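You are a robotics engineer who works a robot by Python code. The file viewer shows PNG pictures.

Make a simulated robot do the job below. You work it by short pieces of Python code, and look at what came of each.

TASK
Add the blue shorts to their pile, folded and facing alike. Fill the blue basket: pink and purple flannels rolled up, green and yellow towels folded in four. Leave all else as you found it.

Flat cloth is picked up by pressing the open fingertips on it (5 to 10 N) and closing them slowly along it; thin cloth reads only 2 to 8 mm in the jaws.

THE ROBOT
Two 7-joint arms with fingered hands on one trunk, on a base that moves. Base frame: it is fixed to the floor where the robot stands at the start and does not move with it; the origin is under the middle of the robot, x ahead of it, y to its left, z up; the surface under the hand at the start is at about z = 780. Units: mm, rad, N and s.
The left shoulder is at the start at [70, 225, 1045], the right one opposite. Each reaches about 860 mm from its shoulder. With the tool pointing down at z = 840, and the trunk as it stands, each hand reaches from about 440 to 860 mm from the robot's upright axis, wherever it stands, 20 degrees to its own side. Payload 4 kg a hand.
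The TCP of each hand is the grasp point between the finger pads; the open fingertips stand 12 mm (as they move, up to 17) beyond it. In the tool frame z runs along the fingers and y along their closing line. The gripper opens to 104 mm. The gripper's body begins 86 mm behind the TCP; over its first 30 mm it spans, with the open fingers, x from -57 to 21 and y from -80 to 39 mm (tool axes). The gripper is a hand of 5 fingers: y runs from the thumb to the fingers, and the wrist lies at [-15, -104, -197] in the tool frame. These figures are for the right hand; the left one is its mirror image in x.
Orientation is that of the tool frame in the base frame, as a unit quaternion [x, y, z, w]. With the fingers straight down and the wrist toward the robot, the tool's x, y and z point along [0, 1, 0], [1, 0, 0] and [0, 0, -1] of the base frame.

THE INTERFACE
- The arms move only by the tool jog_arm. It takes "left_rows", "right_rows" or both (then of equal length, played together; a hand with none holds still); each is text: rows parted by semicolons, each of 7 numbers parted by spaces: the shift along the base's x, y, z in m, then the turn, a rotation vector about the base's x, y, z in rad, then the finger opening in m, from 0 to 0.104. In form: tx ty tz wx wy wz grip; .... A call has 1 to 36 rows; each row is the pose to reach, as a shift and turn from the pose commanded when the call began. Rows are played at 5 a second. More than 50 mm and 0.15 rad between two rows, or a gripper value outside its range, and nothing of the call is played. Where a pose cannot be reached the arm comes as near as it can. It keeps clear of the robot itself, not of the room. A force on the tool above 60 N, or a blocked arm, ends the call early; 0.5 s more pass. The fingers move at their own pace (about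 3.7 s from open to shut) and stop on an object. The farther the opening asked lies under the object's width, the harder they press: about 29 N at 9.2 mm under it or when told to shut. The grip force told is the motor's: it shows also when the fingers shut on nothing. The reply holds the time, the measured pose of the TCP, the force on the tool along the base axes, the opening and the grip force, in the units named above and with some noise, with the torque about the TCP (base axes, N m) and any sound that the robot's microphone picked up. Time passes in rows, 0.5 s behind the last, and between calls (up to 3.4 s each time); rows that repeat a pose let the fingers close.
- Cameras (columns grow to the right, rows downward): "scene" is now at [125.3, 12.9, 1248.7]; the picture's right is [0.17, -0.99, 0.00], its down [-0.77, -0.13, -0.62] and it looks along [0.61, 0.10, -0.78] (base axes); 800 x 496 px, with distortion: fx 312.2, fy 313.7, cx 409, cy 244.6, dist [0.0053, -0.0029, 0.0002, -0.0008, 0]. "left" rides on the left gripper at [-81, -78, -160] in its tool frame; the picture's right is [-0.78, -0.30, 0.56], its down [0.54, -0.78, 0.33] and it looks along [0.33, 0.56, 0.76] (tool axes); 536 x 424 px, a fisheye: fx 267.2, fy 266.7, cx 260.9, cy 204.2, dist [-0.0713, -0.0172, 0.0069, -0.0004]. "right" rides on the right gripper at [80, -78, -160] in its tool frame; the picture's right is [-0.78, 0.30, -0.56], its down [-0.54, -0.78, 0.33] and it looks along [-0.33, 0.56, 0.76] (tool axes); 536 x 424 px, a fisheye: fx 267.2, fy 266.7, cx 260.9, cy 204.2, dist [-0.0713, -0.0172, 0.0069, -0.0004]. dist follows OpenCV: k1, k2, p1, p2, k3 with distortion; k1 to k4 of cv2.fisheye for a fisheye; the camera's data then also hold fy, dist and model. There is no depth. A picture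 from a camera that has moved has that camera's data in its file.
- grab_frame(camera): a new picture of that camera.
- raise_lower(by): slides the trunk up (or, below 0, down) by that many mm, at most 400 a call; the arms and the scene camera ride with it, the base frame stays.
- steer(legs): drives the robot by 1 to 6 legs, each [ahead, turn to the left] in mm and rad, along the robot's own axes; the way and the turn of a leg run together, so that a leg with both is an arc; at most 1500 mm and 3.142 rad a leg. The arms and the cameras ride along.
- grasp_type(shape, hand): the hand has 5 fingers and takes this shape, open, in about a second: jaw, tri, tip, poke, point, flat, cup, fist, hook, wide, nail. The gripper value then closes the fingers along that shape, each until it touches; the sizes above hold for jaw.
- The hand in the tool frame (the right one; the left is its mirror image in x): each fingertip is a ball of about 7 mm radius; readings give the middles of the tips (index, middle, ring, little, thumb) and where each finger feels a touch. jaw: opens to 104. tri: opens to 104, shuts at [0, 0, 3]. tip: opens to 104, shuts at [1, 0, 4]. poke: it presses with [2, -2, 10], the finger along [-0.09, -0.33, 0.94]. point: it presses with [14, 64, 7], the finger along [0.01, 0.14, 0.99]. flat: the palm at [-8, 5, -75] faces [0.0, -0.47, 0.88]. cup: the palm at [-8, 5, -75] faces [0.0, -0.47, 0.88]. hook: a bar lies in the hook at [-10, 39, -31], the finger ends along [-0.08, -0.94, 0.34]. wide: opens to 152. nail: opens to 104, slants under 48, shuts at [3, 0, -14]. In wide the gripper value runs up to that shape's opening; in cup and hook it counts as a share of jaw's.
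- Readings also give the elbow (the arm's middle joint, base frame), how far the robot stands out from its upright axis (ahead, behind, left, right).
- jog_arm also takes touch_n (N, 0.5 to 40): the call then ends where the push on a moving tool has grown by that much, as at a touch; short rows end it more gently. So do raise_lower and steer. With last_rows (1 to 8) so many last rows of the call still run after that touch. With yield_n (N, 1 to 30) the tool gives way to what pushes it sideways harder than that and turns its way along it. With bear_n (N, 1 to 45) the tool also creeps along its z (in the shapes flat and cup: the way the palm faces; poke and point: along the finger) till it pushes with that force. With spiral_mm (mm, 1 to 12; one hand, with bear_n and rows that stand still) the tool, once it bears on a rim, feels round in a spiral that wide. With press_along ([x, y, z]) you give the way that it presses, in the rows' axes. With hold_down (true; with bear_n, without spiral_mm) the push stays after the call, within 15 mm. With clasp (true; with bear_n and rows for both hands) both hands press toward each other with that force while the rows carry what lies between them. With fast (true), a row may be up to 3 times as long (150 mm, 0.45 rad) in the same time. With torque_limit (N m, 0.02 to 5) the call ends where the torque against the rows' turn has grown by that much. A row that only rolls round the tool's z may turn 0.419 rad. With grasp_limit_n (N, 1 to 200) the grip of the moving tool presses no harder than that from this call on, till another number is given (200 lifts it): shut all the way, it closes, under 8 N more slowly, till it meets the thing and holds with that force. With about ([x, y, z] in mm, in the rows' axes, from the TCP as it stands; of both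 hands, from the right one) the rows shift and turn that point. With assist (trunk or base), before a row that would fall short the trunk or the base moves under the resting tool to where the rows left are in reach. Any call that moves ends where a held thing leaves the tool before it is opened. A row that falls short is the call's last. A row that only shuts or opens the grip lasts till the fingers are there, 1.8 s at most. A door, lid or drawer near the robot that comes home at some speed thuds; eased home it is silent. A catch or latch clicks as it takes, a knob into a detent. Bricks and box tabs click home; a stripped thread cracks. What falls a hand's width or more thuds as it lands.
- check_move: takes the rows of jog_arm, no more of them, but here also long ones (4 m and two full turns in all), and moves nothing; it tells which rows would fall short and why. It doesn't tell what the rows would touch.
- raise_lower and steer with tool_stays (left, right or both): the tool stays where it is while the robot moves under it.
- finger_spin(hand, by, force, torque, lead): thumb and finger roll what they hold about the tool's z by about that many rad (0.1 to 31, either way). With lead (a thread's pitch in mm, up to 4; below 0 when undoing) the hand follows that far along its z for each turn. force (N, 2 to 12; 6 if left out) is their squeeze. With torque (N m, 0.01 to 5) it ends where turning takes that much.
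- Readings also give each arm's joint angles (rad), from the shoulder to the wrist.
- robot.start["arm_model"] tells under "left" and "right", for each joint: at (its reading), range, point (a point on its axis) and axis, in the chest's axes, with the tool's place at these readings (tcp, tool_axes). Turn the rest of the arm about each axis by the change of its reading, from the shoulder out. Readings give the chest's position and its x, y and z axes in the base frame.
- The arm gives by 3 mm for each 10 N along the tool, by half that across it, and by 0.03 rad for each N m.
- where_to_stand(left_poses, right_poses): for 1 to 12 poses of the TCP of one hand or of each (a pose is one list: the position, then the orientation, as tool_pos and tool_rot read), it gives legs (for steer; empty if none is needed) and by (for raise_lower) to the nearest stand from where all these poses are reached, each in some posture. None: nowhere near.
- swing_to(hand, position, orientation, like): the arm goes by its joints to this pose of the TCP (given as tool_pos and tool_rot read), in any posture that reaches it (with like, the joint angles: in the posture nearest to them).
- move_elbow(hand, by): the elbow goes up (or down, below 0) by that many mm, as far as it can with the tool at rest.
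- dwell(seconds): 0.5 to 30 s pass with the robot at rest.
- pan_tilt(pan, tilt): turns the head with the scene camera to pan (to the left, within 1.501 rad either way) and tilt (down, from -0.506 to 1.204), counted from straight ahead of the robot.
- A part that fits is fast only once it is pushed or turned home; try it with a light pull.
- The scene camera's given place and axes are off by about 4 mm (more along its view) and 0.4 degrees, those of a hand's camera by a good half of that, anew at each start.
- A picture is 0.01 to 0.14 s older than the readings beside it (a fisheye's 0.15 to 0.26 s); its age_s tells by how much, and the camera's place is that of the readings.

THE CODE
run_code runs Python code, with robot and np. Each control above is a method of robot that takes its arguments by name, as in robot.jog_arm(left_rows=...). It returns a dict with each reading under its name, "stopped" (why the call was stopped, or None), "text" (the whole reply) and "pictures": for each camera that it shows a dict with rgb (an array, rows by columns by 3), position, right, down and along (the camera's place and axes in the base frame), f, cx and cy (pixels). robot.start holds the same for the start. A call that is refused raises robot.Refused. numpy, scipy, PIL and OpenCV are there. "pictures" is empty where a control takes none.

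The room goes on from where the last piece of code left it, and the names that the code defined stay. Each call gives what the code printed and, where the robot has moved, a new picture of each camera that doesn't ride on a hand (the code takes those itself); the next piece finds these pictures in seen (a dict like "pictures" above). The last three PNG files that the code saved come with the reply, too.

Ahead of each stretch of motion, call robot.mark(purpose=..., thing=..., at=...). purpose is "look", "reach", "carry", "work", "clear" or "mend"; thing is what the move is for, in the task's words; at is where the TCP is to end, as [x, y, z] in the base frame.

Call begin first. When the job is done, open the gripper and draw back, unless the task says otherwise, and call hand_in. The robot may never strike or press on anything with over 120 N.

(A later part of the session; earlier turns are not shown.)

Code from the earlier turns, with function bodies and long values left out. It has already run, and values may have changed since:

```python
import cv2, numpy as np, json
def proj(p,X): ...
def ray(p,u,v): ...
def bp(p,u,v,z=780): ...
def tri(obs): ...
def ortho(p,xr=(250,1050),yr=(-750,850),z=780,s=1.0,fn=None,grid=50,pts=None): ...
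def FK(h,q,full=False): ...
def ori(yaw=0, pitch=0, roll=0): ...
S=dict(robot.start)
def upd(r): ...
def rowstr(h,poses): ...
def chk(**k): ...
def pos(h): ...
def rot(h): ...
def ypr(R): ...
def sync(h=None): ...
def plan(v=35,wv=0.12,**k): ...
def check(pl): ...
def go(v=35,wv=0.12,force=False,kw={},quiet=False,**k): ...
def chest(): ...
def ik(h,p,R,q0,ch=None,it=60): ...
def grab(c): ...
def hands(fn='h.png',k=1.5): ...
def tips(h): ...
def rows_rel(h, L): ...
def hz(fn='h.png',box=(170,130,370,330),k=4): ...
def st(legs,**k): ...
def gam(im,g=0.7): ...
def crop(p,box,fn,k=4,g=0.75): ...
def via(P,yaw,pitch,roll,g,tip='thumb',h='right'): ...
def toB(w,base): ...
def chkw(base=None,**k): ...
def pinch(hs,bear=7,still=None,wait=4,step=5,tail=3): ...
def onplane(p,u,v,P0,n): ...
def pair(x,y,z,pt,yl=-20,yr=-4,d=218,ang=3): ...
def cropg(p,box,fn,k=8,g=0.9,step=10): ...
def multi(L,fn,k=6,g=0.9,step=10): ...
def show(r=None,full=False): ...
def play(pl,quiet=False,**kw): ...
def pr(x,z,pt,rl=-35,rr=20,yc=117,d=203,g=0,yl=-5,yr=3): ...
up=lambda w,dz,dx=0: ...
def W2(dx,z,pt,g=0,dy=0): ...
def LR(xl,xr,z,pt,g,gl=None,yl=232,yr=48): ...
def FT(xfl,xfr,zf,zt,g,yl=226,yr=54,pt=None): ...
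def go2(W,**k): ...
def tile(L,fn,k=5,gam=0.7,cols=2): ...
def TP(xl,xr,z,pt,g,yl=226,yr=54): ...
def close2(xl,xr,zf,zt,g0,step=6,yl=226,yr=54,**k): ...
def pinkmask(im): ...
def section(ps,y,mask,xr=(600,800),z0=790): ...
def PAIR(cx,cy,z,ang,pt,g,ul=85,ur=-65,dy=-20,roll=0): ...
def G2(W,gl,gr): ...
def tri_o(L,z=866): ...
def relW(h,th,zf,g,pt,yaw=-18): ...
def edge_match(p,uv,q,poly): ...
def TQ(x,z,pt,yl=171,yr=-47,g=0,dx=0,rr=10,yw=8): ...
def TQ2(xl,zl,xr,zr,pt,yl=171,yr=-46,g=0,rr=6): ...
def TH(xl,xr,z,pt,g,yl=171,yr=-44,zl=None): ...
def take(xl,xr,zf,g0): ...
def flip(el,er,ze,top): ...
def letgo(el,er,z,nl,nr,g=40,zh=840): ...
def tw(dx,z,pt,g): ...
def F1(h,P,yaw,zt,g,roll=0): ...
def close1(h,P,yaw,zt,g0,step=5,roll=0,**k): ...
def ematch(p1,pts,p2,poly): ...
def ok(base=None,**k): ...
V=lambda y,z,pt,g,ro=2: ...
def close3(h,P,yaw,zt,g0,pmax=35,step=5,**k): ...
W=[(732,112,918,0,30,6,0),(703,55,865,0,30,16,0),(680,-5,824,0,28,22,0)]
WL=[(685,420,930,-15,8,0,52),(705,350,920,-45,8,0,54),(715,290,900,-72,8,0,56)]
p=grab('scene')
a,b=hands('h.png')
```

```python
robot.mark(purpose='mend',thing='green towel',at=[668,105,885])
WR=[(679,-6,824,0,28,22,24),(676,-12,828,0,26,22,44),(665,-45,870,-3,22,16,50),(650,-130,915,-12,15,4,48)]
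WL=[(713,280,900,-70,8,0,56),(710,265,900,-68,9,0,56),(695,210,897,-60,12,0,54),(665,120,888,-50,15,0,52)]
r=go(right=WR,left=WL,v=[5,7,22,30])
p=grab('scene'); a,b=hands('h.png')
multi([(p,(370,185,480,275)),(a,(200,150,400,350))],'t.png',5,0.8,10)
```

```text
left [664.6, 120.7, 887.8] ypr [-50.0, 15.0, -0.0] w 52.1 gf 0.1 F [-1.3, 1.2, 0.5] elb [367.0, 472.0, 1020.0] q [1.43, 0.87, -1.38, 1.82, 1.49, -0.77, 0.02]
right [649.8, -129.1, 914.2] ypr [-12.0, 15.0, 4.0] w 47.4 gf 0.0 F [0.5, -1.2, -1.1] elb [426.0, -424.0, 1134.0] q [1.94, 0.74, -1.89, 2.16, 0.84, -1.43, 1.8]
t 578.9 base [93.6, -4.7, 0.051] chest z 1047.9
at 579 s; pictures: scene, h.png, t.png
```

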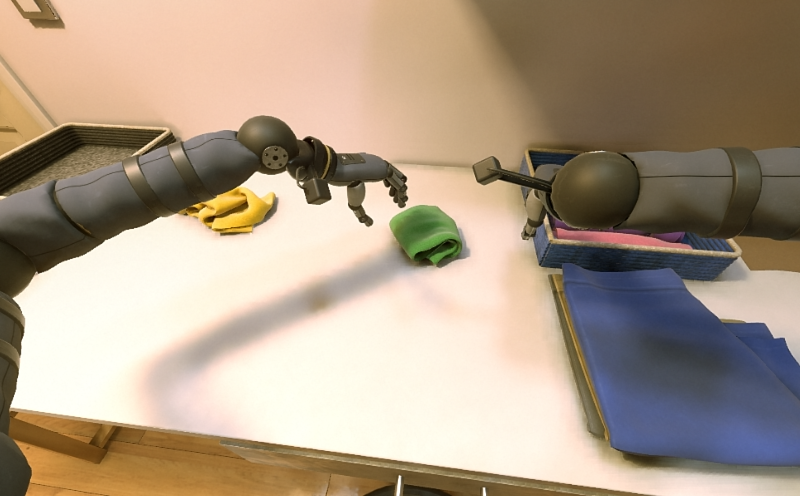

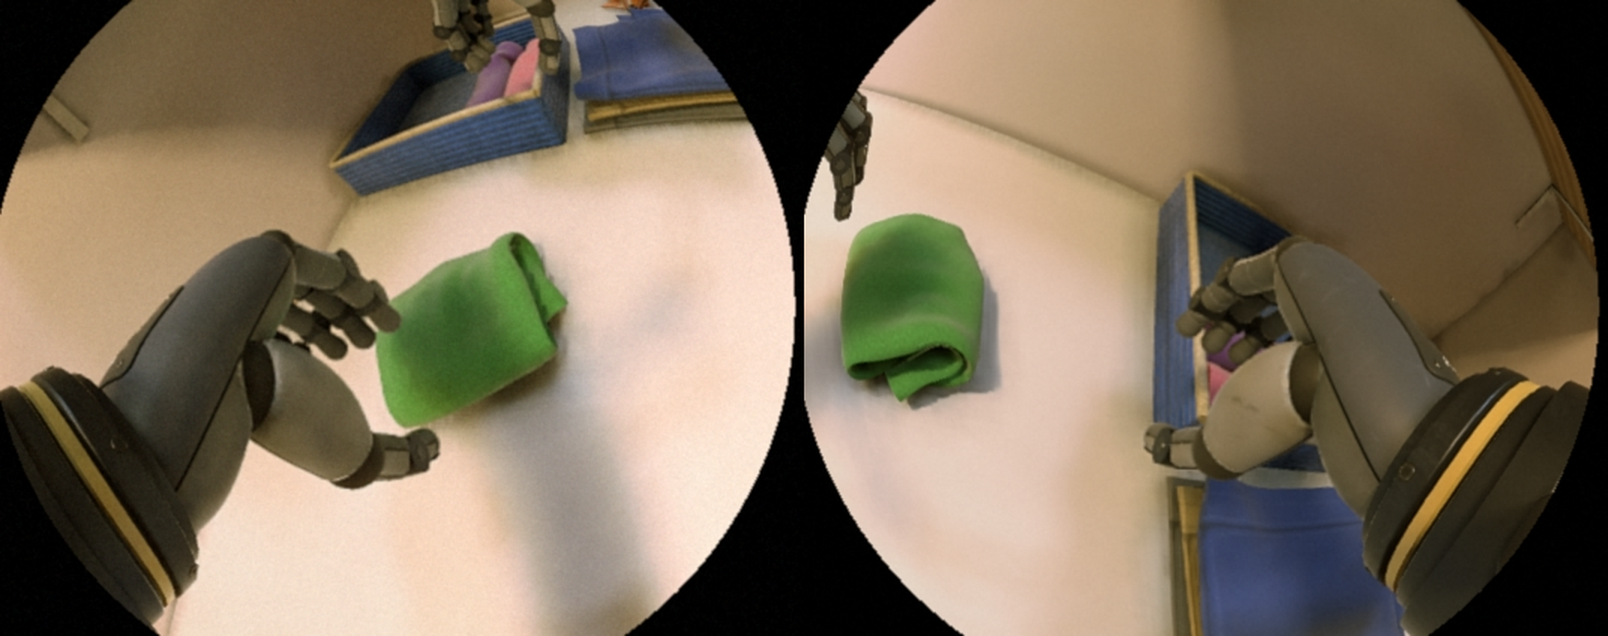

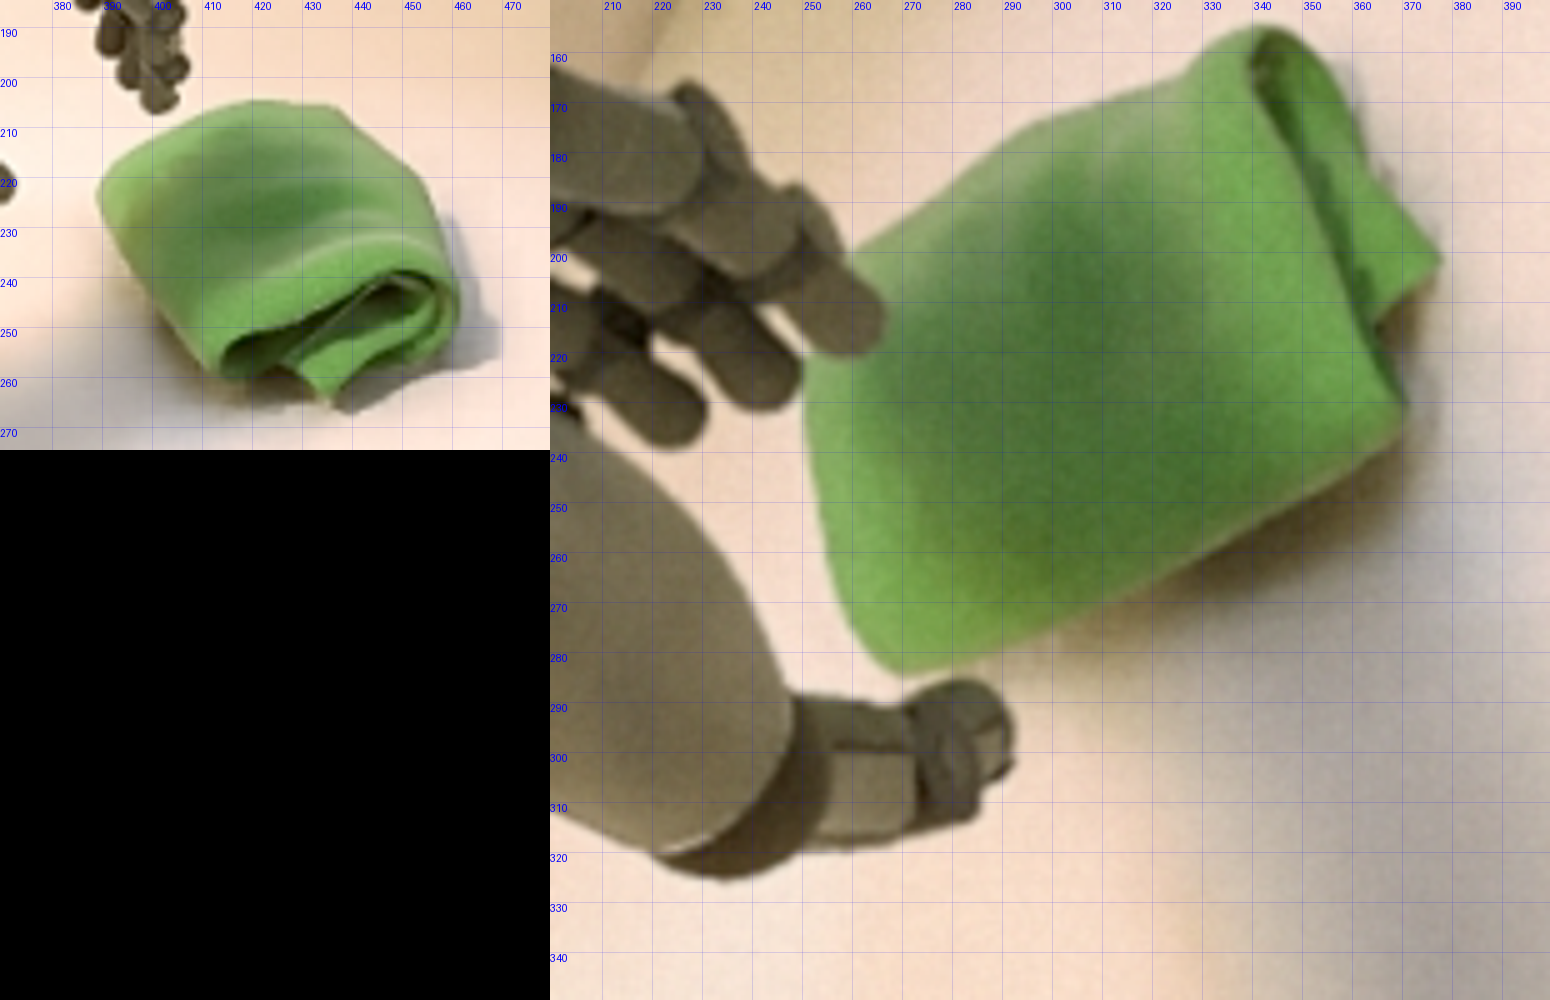

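```python
print('near',tri([(p,412,256),(a,371,231),(b,31,246)]))
print('far',tri([(p,389,223),(a,268,284)]))
print('lowend',tri([(p,435,265),(a,378,202),(b,67,268)]))
print('ridge near',tri([(p,449,238),(a,341,158),(b,92,229)]))
ortho(a,(600,800),(-40,160),805,4,'o.png')
```

```text
near (array([625.4,  61.2, 811.4]), [[0.7, 0.1], [-2.0, 0.4], [-0.9, 1.5]])
far (array([739.3, 130.6, 787.4]), [[0.2, -0.4], [0.7, 0.6]])
lowend (array([632. ,  16.7, 788.5]), [[0.2, -1.2], [1.2, 1.5], [0.5, 0.9]])
ridge near (array([660.5,  -4.3, 839.7]), [[0.1, -1.6], [1.9, 1.5], [0.5, 1.1]])
at 579 s; pictures: o.png
```

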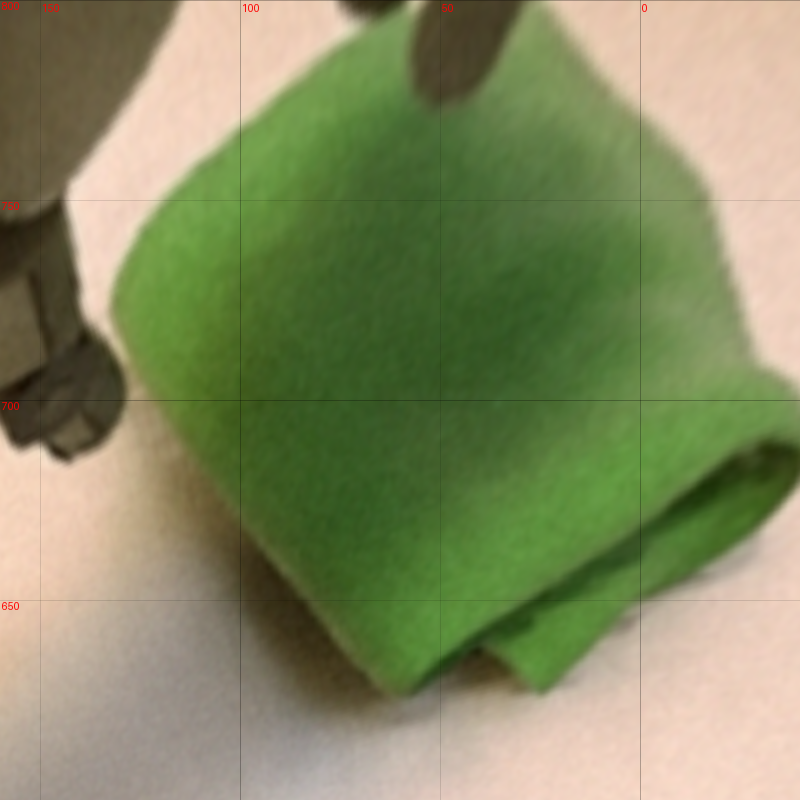

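```python
P=(700,67,817)
w=F1('left',P,-56,796,44)
robot.mark(purpose='mend',thing='green towel',at=[round(v) for v in w[:3]])
r=go(left=[up(w,35)[:6]+(48,),up(w,12),w],v=[20,9,4],quiet=True)
print(tips('left'),S['left_contact_force'])
if not r['stopped']:
    r=close3('left',P,-56,796,44,step=4.5,grasp_limit_n=20)
    p=grab('scene'); a,b=hands('h.png')
    tile([(a,(180,100,460,380)),(b,(0,110,150,290))],'t.png',3,0.7,2)
```

```text
[[693.  61. 818.]
 [707.  71. 817.]
 [720.  81. 823.]
 [732.  91. 833.]
 [667. 111. 797.]] [-0.5, 0.7, 2.8]
left [691.4, 75.6, 813.3] ypr [-56.0, 35.0, -0.0] w 10.5 gf 20.2 F [-1.1, 2.0, 1.7] elb [358.0, 452.0, 929.0] q [1.04, 0.78, -1.24, 1.66, 1.8, -0.36, -0.63]
right [649.3, -129.8, 914.4] ypr [-12.0, 15.0, 4.0] w 47.4 gf 0.0 F [0.6, -0.5, -0.3] elb [426.0, -424.0, 1135.0] q [1.94, 0.74, -1.89, 2.16, 0.84, -1.43, 1.8]
t 584.0 base [93.6, -4.7, 0.051] chest z 1048.3
at 584 s; pictures: scene, h.png, t.png
```

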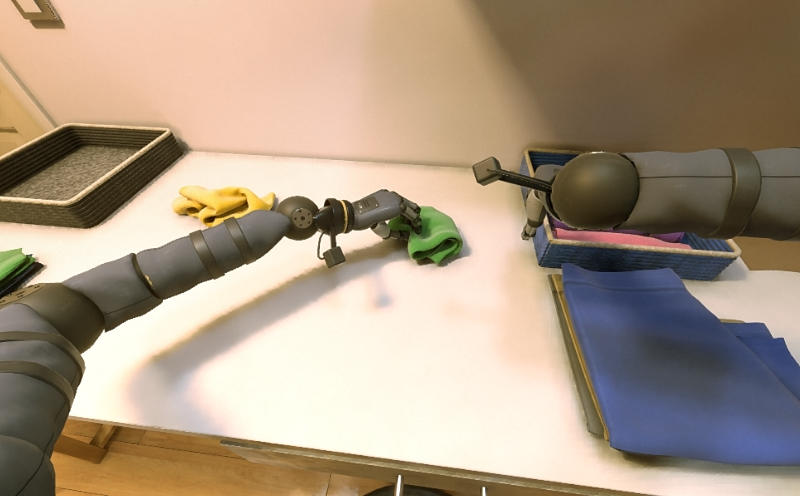

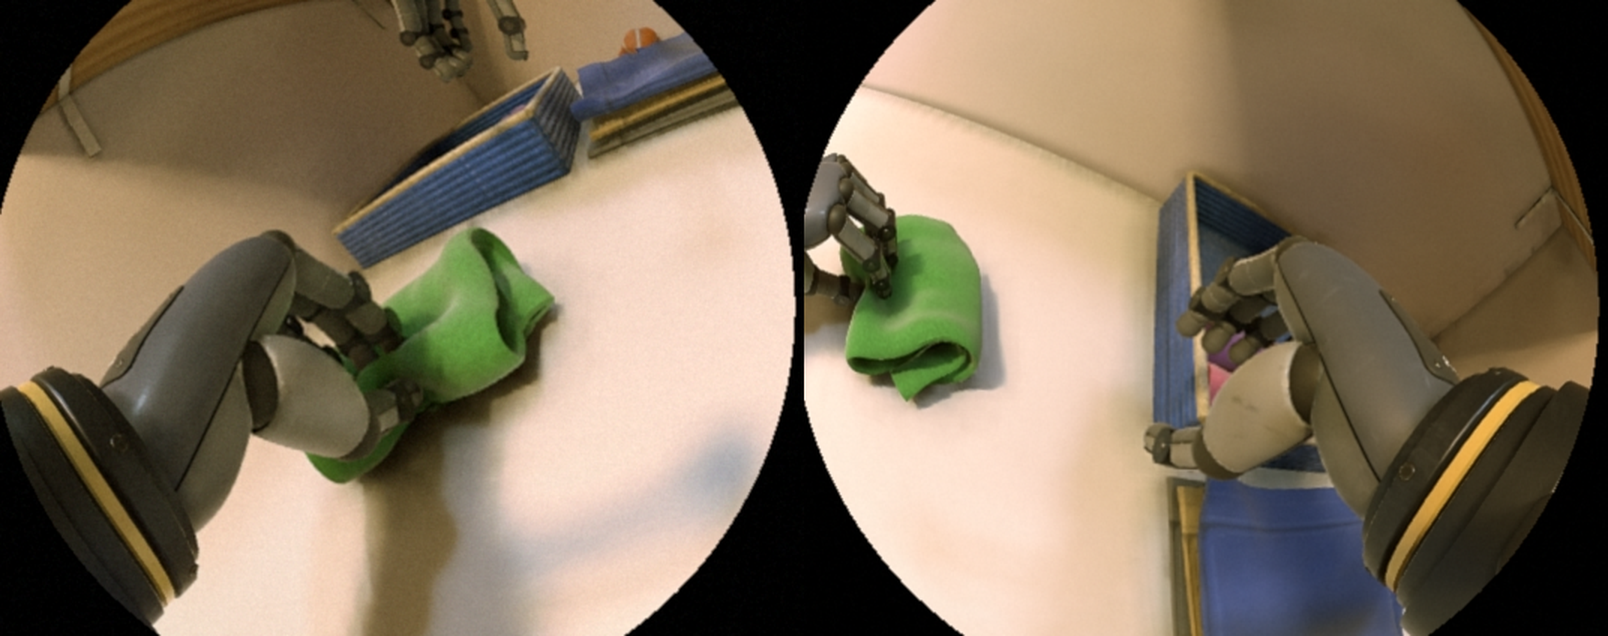

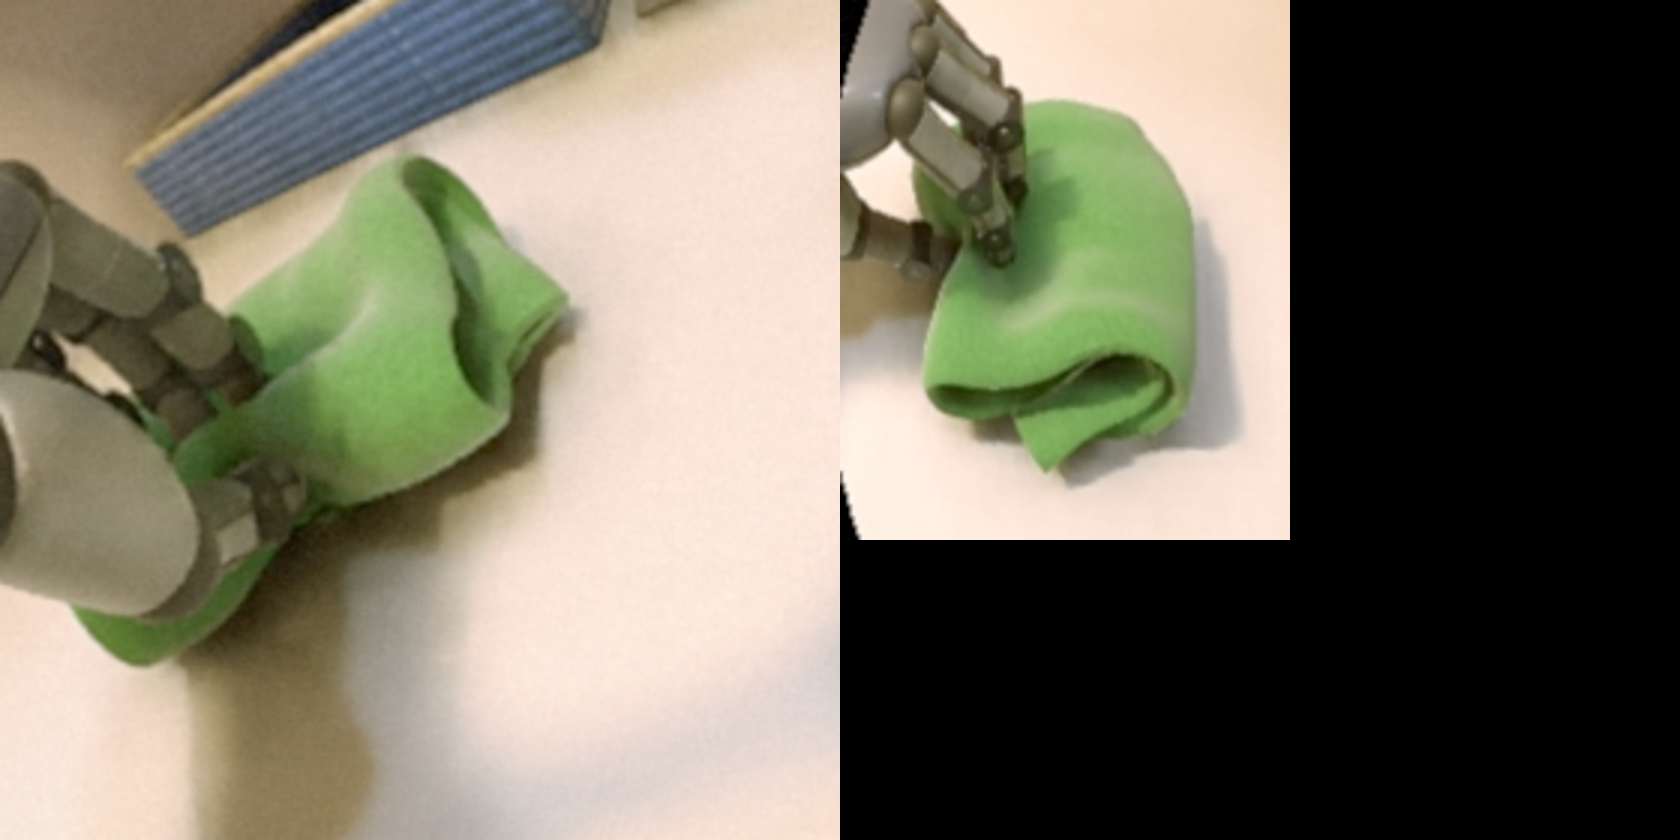

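```python
robot.mark(purpose='mend',thing='green towel',at=[720,10,975])
WL=[(693,74,835,-57,28,0,0),(708,45,905,-70,12,0,0),(720,10,975,-88,2,0,0)]
WR=[(645,-140,916,-12,15,4,48),(630,-175,922,-14,14,2,48),(620,-195,925,-16,14,0,48)]
r=go(left=WL,right=WR,v=[12,22,22])
p=grab('scene'); a,b=hands('h.png')
tile([(p,(380,110,520,280)),(a,(180,150,460,420))],'t.png',4,0.7,2)
```

```text
left [720.6, 9.8, 974.2] ypr [-88.0, 2.0, -0.0] w 3.7 gf 20.1 F [0.6, 0.1, -0.1] elb [477.0, 277.0, 1083.0] q [1.66, 0.18, -1.28, 0.85, 1.97, -1.43, -0.88]
right [619.6, -195.4, 925.7] ypr [-16.0, 14.0, 0.0] w 47.4 gf 0.1 F [0.7, -0.3, 0.2] elb [386.0, -466.0, 1136.0] q [2.02, 0.91, -1.91, 2.28, 0.9, -1.51, 1.74]
t 586.7 base [93.6, -4.7, 0.051] chest z 1047.8
at 587 s; pictures: scene, h.png
```

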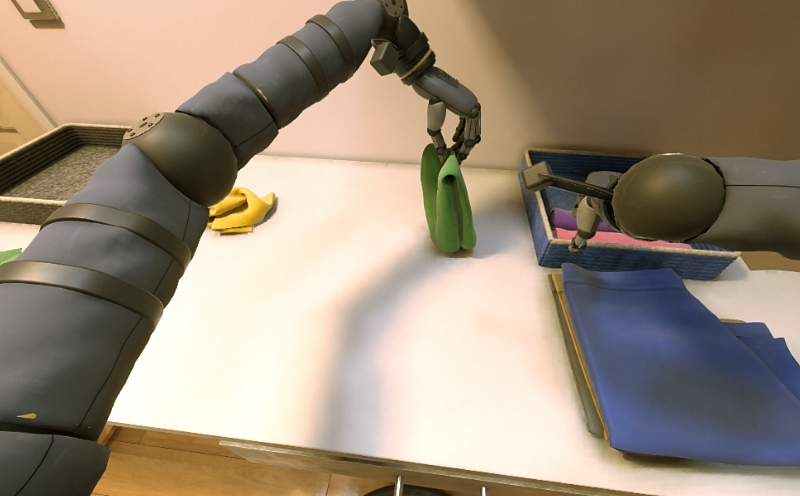

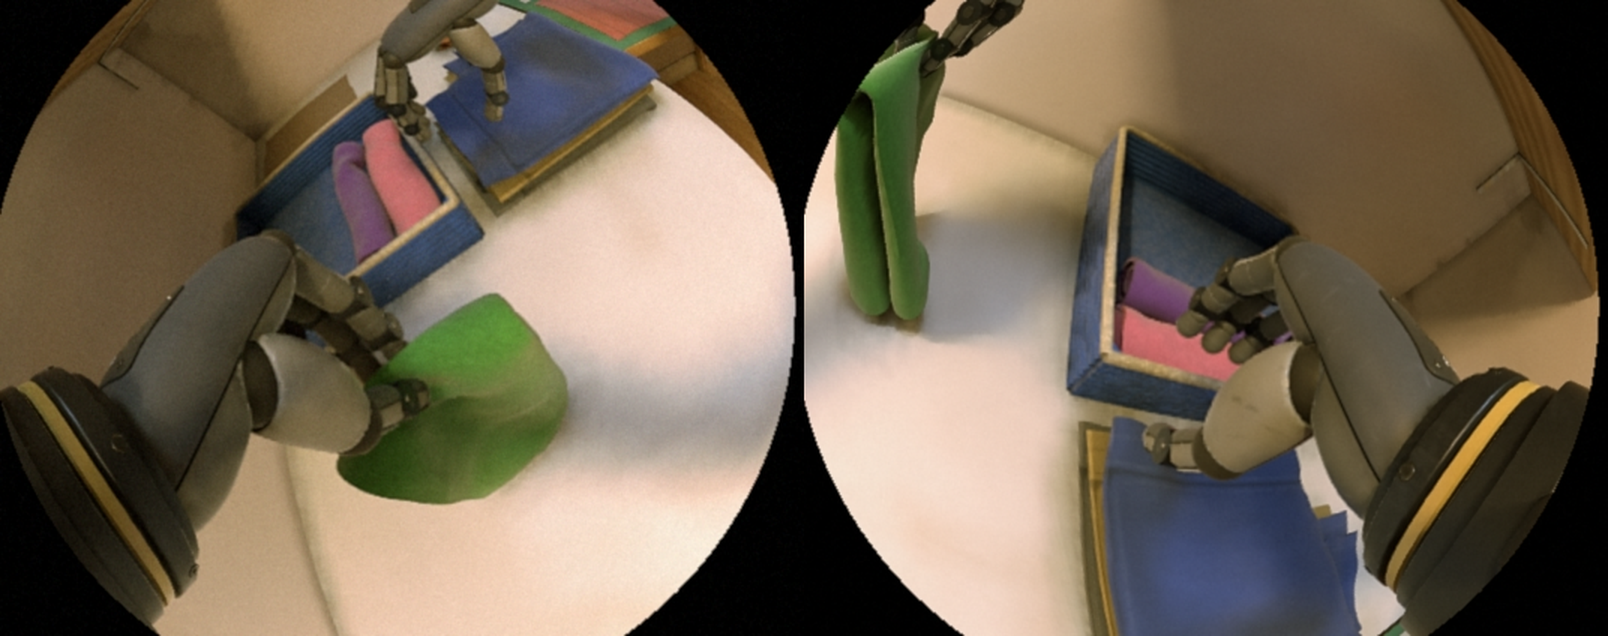

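```python
robot.mark(purpose='mend',thing='green towel',at=[715,185,808])
WL=[(720,14,960,-88,6,0,0),(718,75,900,-89,18,0,0),(716,140,842,-89,26,0,0),(715,185,810,-89,28,0,0)]
r=go(left=WL,v=[10,18,18,14])
p=grab('scene'); a,b=hands('h.png')
ortho(p,(600,860),(-60,240),798,3.5,'o.png')
```

```text
left [714.4, 184.8, 811.0] ypr [-89.0, 28.0, 0.0] w 2.5 gf 20.0 F [0.2, 0.2, 1.6] elb [415.0, 395.0, 945.0] q [1.18, 0.56, -1.03, 0.83, 2.24, -1.42, -1.51]
right [619.6, -195.9, 925.6] ypr [-16.0, 14.0, 0.0] w 47.4 gf 0.0 F [0.5, -0.8, 0.1] elb [386.0, -466.0, 1136.0] q [2.02, 0.91, -1.91, 2.28, 0.9, -1.51, 1.73]
t 590.8 base [93.6, -4.7, 0.051] chest z 1047.6
at 591 s; pictures: scene, h.png, o.png
```

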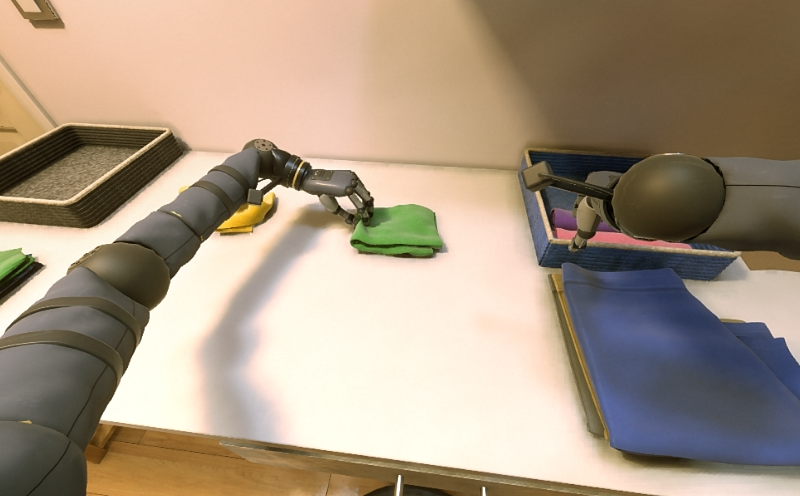

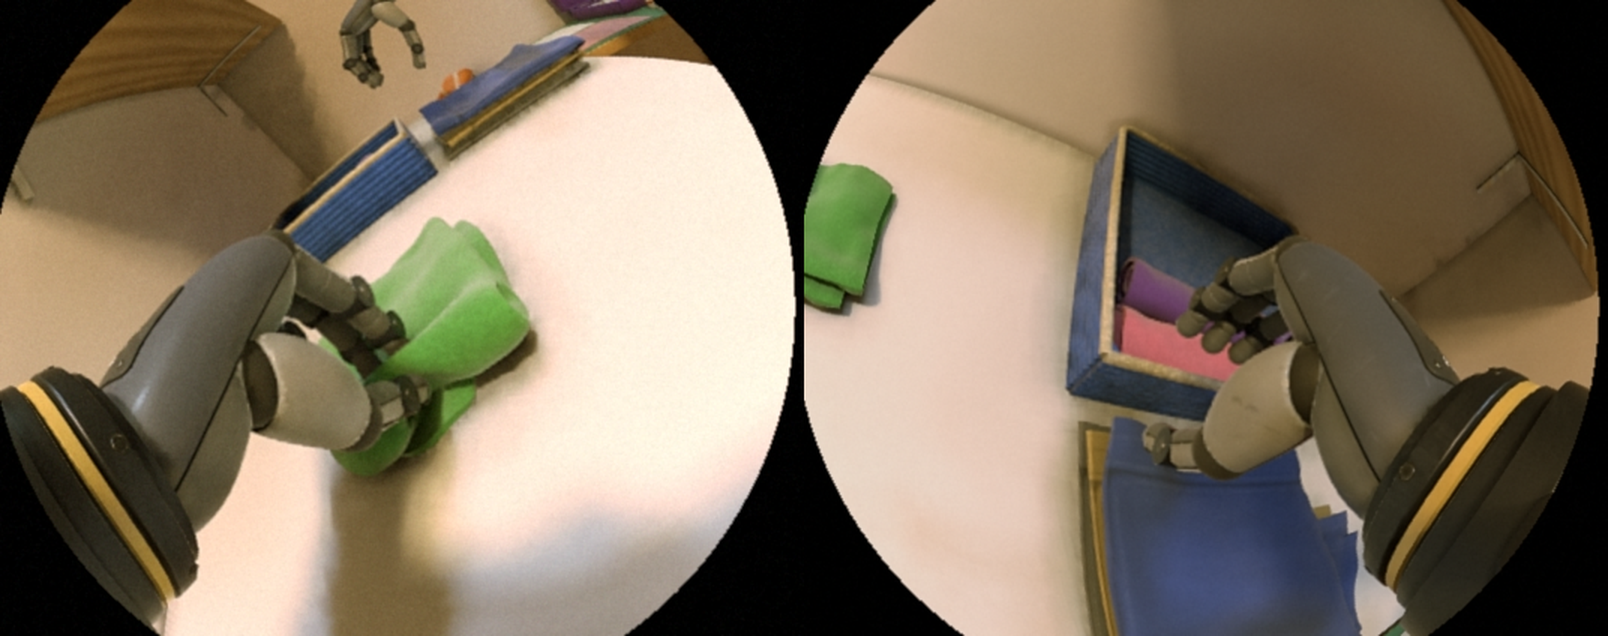

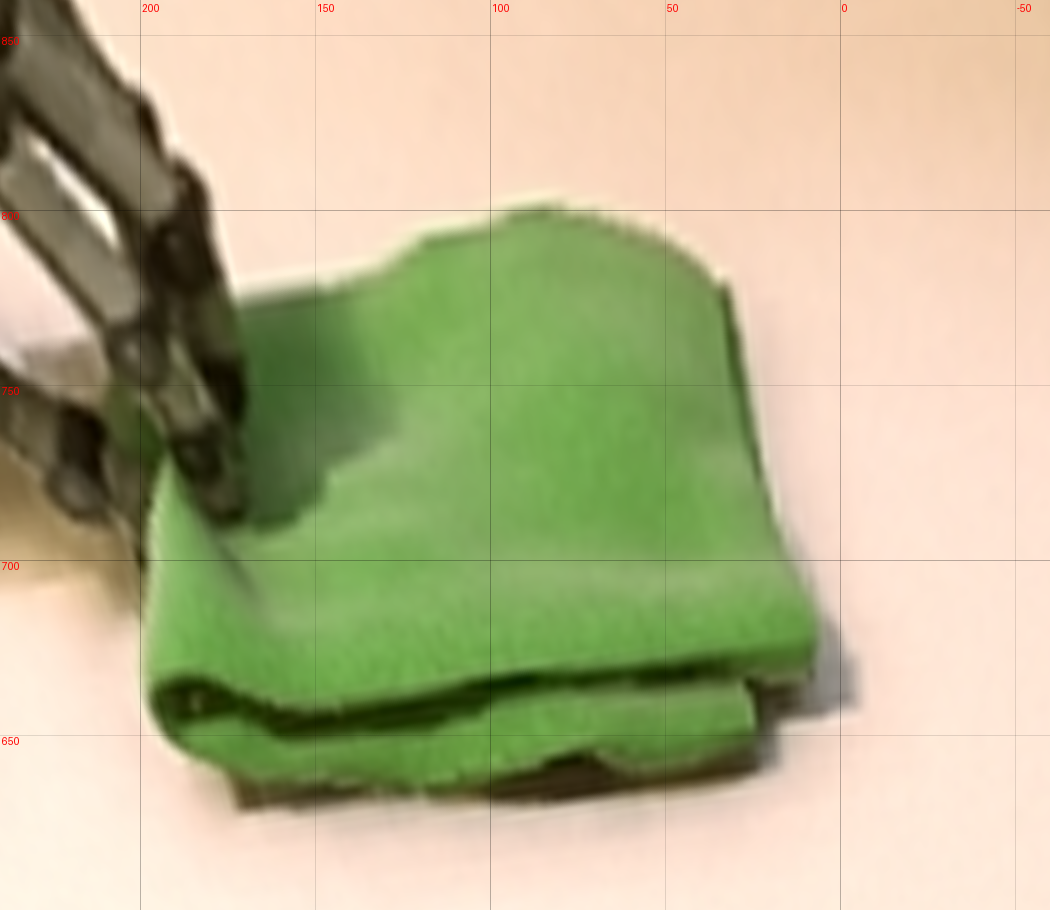

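```python
multi([(a,(200,130,380,330)),(p,(330,190,455,270))],'t.png',6,0.7,10)
```

```text
at 591 s; pictures: t.png
```

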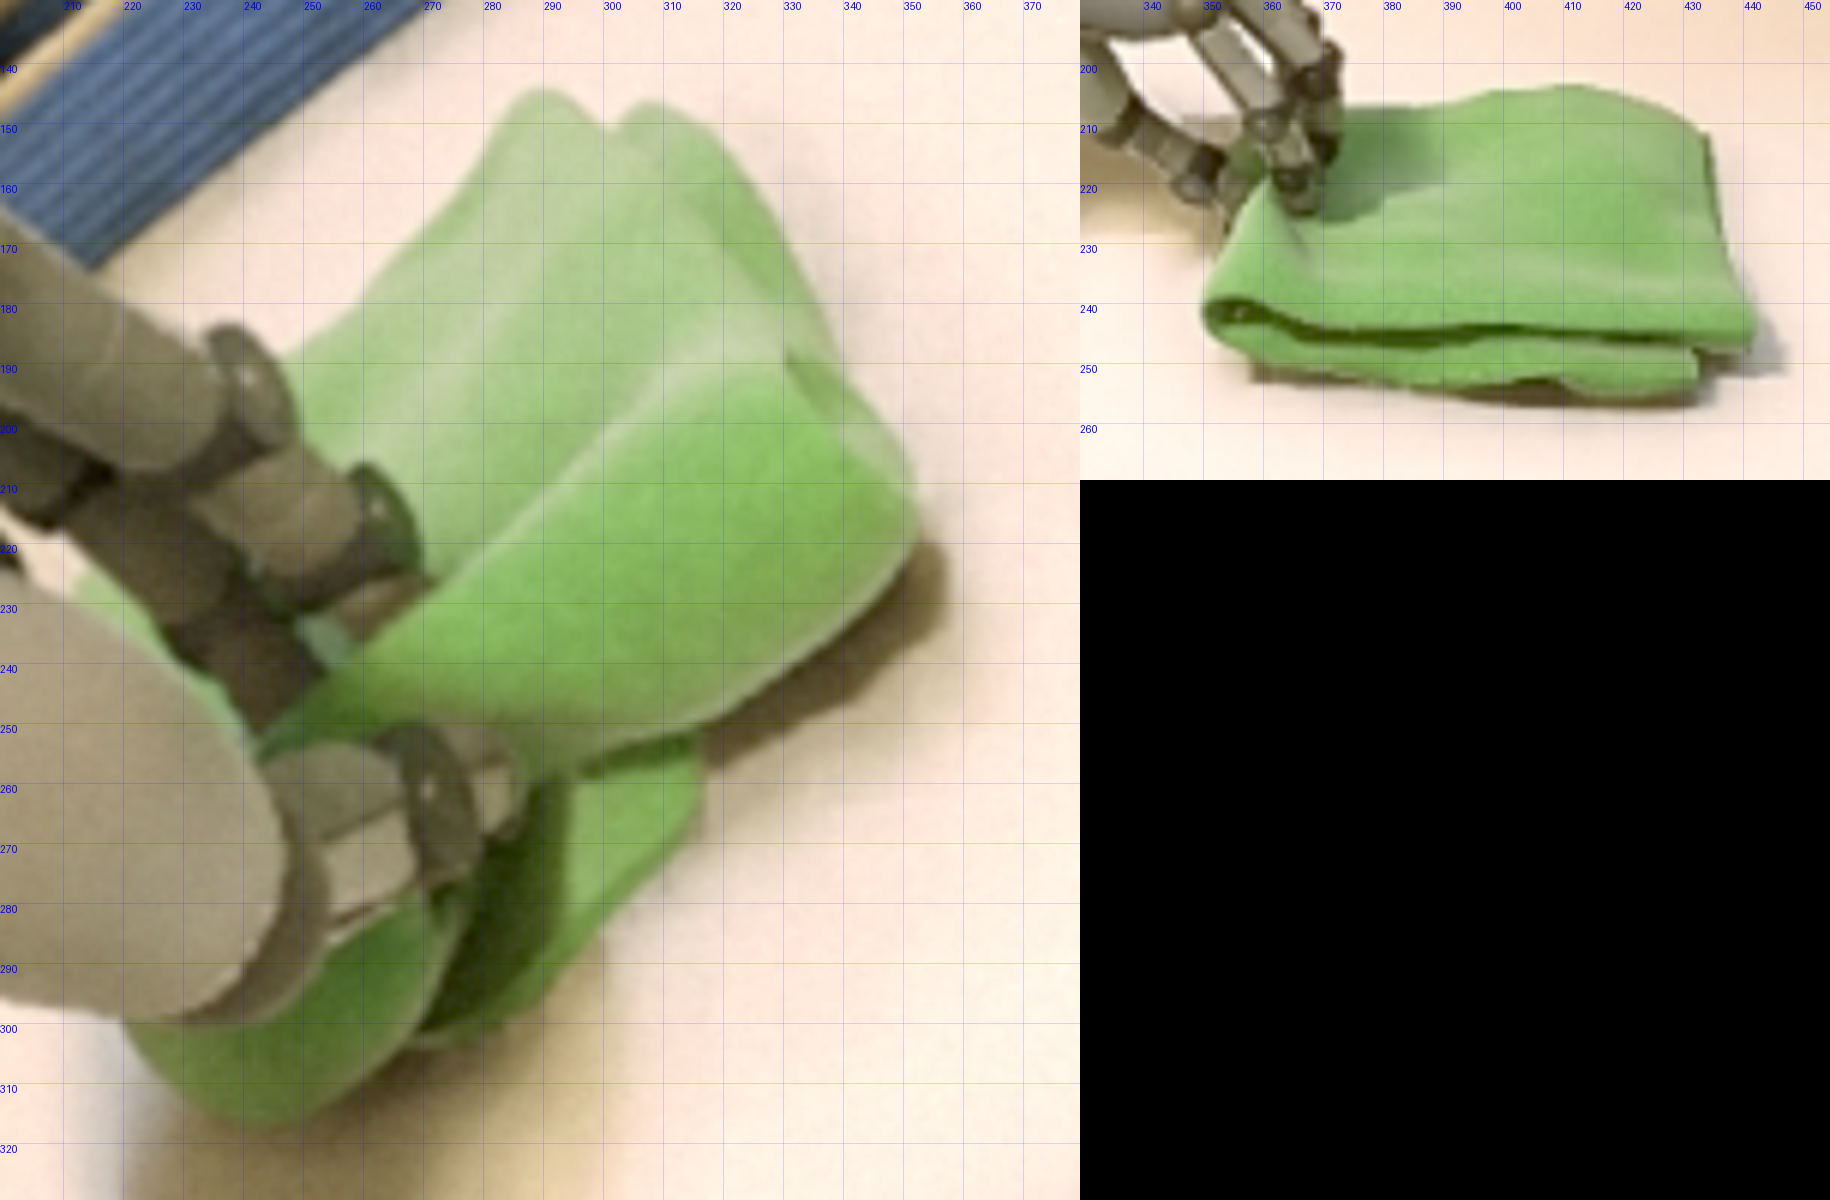

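```python
robot.mark(purpose='reach',thing='green towel',at=[655,192,875])
Lp,Rp=PAIR(655,108,872,0,15,46)
print(Lp,Rp)
WL=[(715,188,811,-89,26,0,20),(715,194,814,-89,22,0,42),(712,212,850,-80,16,0,48),(685,215,885,-50,15,0,48),Lp]
WR=[(620,-190,925,-16,14,0,48),(620,-180,925,-16,14,0,48),(625,-140,922,-17,14,0,48),(640,-50,905,-19,15,0,46),Rp]
r=go(left=WL,right=WR,v=[4,6,20,30,30],wv=0.13,kw=dict(grasp_limit_n=20))
p=grab('scene'); a,b=hands('h.png')
ortho(a,(590,830),(-20,240),795,3.2,'o.png');ortho(b,(590,830),(-20,240),795,3.2,'o2.png')
```

```text
(np.float64(655.0), np.float64(193.0), 872, -20, 15, 0, 46) (np.float64(655.0), np.float64(43.0), 872, -20, 15, 0, 46)
left [655.6, 193.1, 871.0] ypr [-20.0, 15.0, -0.0] w 46.5 gf 0.1 F [-0.3, 1.7, 0.1] elb [325.0, 502.0, 1015.0] q [1.38, 1.02, -1.38, 2.05, 0.9, -0.93, 0.8]
right [655.1, 42.4, 871.4] ypr [-20.0, 15.0, -0.0] w 46.2 gf 0.0 F [-0.3, -0.5, 0.8] elb [498.0, -218.0, 1117.0] q [1.8, 0.08, -1.85, 1.7, 0.95, -1.69, 2.03]
t 594.1 base [93.6, -4.7, 0.051] chest z 1047.3
at 594 s; pictures: scene, h.png, o.png, o2.png
```

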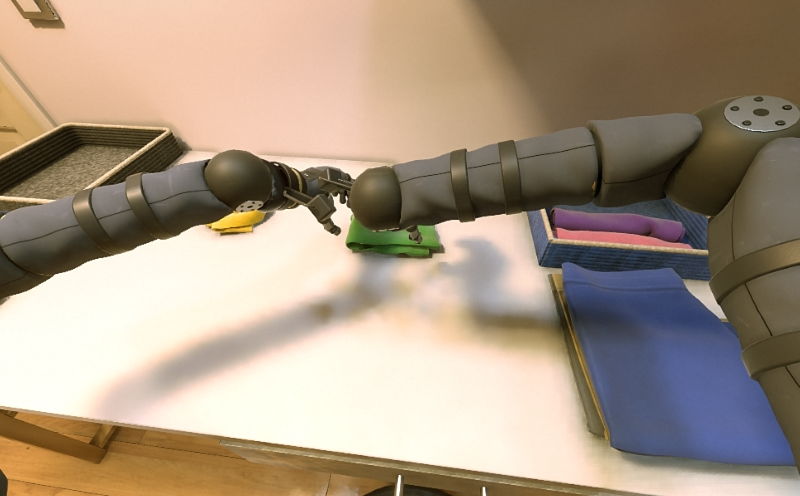

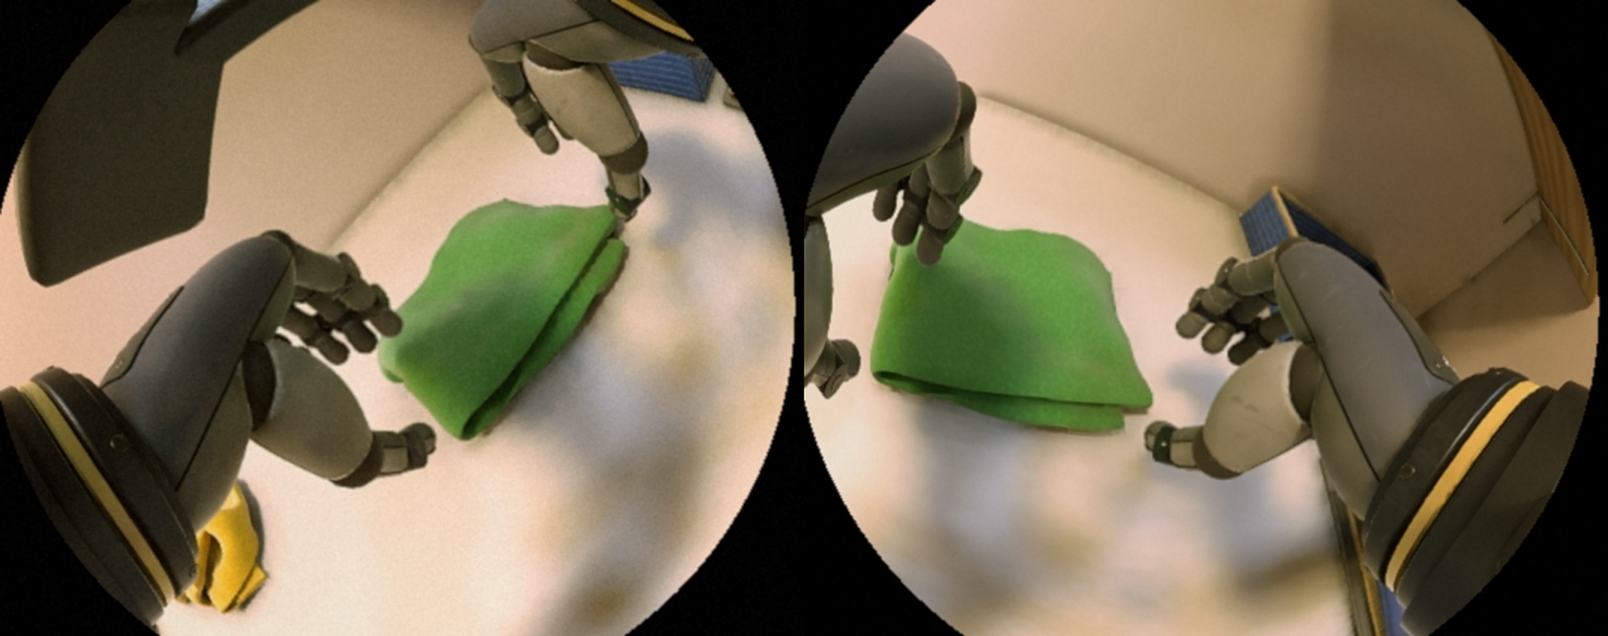

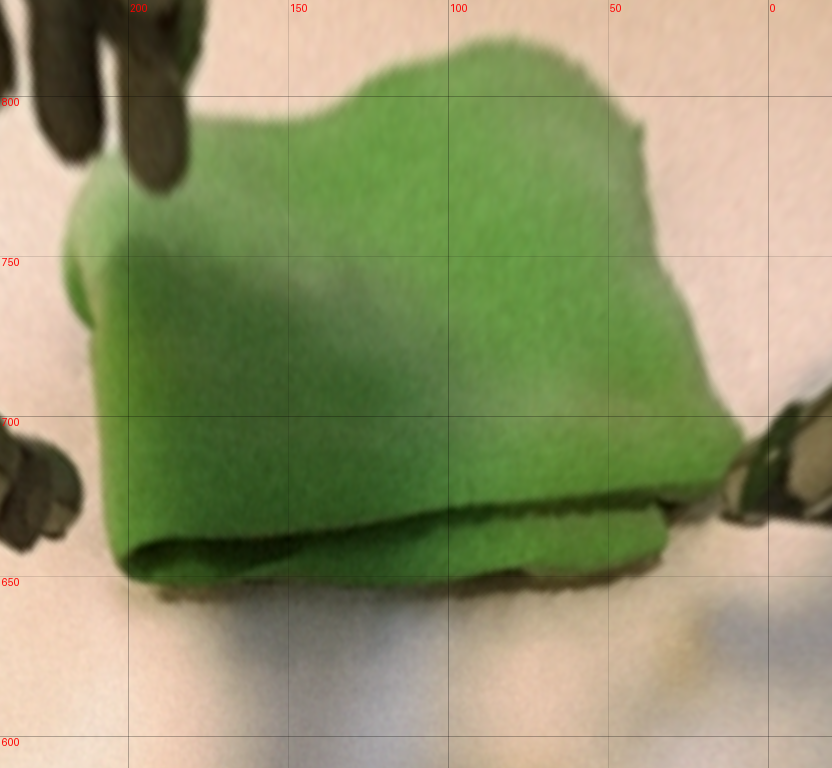

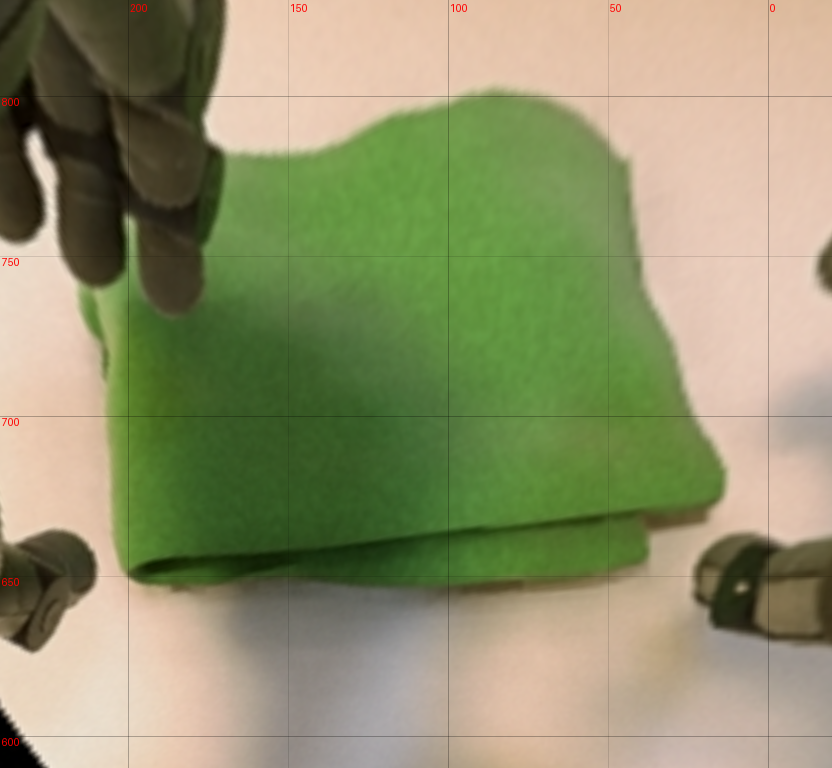

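```python
def PR(cx,cy,z,pt,g,d=138,yl=-20,yr=20,ro=5,ang=0):
    u=np.array([-np.sin(np.radians(ang)),np.cos(np.radians(ang))])*d/2
    return (cx+u[0],cy+u[1],z,yl+ang,pt,-ro,g),(cx-u[0],cy-u[1],z,yr+ang,pt,ro,g)
def ok2(W,base=None): return ok(base,left=[w[0] for w in W],right=[w[1] for w in W])
for cfg in (dict(),dict(yl=-20,yr=-10,ro=5),dict(yl=-20,yr=-20,ro=3),dict(yl=-15,yr=5,ro=8)):
    print(cfg,ok2([PR(655,119,860,15,46,**cfg),PR(665,119,797,18,44,**cfg),PR(680,119,799,35,10,**cfg)])[:200])
    for hd in (-0.2,-0.3,-0.4):
        W=[PR(700,-200,980,25,0,ang=np.degrees(hd),**cfg),PR(880,-330,960,38,0,**cfg),PR(945,-330,905,42,0,**cfg),PR(900,-330,845,32,0,**cfg),PR(868,-330,808,22,0,**cfg)]
        print('   ',hd,ok2(W,(96,-5,hd))[:230])
```

```text
{} OK
    -0.2 left hand would fall short: row 3, 4 (row 3: joint 4 at its end (1 is at the shoulder); short by 30.0 mm and 0.017 rad; no clear posture reaches the last pose from here; it does with the base 100.0 mm ahead and 0.0 to the left and
    -0.3 right hand would fall short: row 2, 3, 4, 5 (row 2: the arm is stretched; short by 15.0 mm and 0.017 rad; no clear posture reaches the last pose from here; it does with the base 100.0 mm ahead and 0.0 to the left; with assist the 
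    -0.4 right hand would fall short: row 2, 3, 4, 5 (row 2: the arm is stretched; short by 34.0 mm and 0.07 rad; no clear posture reaches the last pose from here; it does with the base 100.0 mm ahead and 0.0 to the left and the trunk move
{'yl': -20, 'yr': -10, 'ro': 5} OK
    -0.2 left hand would fall short: row 3, 4 (row 3: joint 4 at its end (1 is at the shoulder); short by 30.0 mm and 0.017 rad; no clear posture reaches the last pose from here; it does with the base 100.0 mm ahead and 0.0 to the left and
    -0.3 right hand would fall short: row 3, 4 (row 3: joint 3 at its end (1 is at the shoulder); short by 30.0 mm and 0.017 rad; another posture of the arm reaches the last pose; with assist the robot looks for a place from which the rows
    -0.4 right hand would fall short: row 3, 4, 5 (row 3: the arm is stretched; short by 60.0 mm and 0.052 rad; no clear posture reaches the last pose from here; it does with the base 100.0 mm ahead and 0.0 to the left; with assist the rob
{'yl': -20, 'yr': -20, 'ro': 3} OK
    -0.2 left hand would fall short: row 3, 4 (row 3: the arm is stretched; short by 32.0 mm and 0.017 rad; no clear posture reaches the last pose from here; it does with the base 100.0 mm ahead and 0.0 to the left and the trunk moved by -
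    -0.3 right hand would fall short: row 3 (row 3: the arm is stretched; short by 19.0 mm and 0.017 rad; another posture of the arm reaches the last pose; with assist the robot looks for a place from which the rows are in reach)
    -0.4 right hand would fall short: row 3, 4, 5 (row 3: the arm is stretched; short by 52.0 mm and 0.035 rad; the last pose is in reach with the trunk moved by -50.0 mm; with assist the robot looks for a place from which the rows are in 
{'yl': -15, 'yr': 5, 'ro': 8} OK
    -0.2 left hand would fall short: row 3, 4 (row 3: the arm is stretched; short by 31.0 mm and 0.017 rad; no clear posture reaches the last pose from here; it does with the base 100.0 mm ahead and 0.0 to the left and the trunk moved by -
    -0.3 right hand would fall short: row 3, 4, 5 (row 3: joint 3 at its end (1 is at the shoulder); short by 63.0 mm and 0.052 rad; no clear posture reaches the last pose from here; it does with the base 100.0 mm ahead and 0.0 to the left
    -0.4 right hand would fall short: row 2, 3, 4, 5 (row 2: joint 3 at its end (1 is at the shoulder); short by 7.0 mm and 0.017 rad; no clear posture reaches the last pose from here; it does with the base 100.0 mm ahead and 0.0 to the le
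at 594 s; pictures: scene
```

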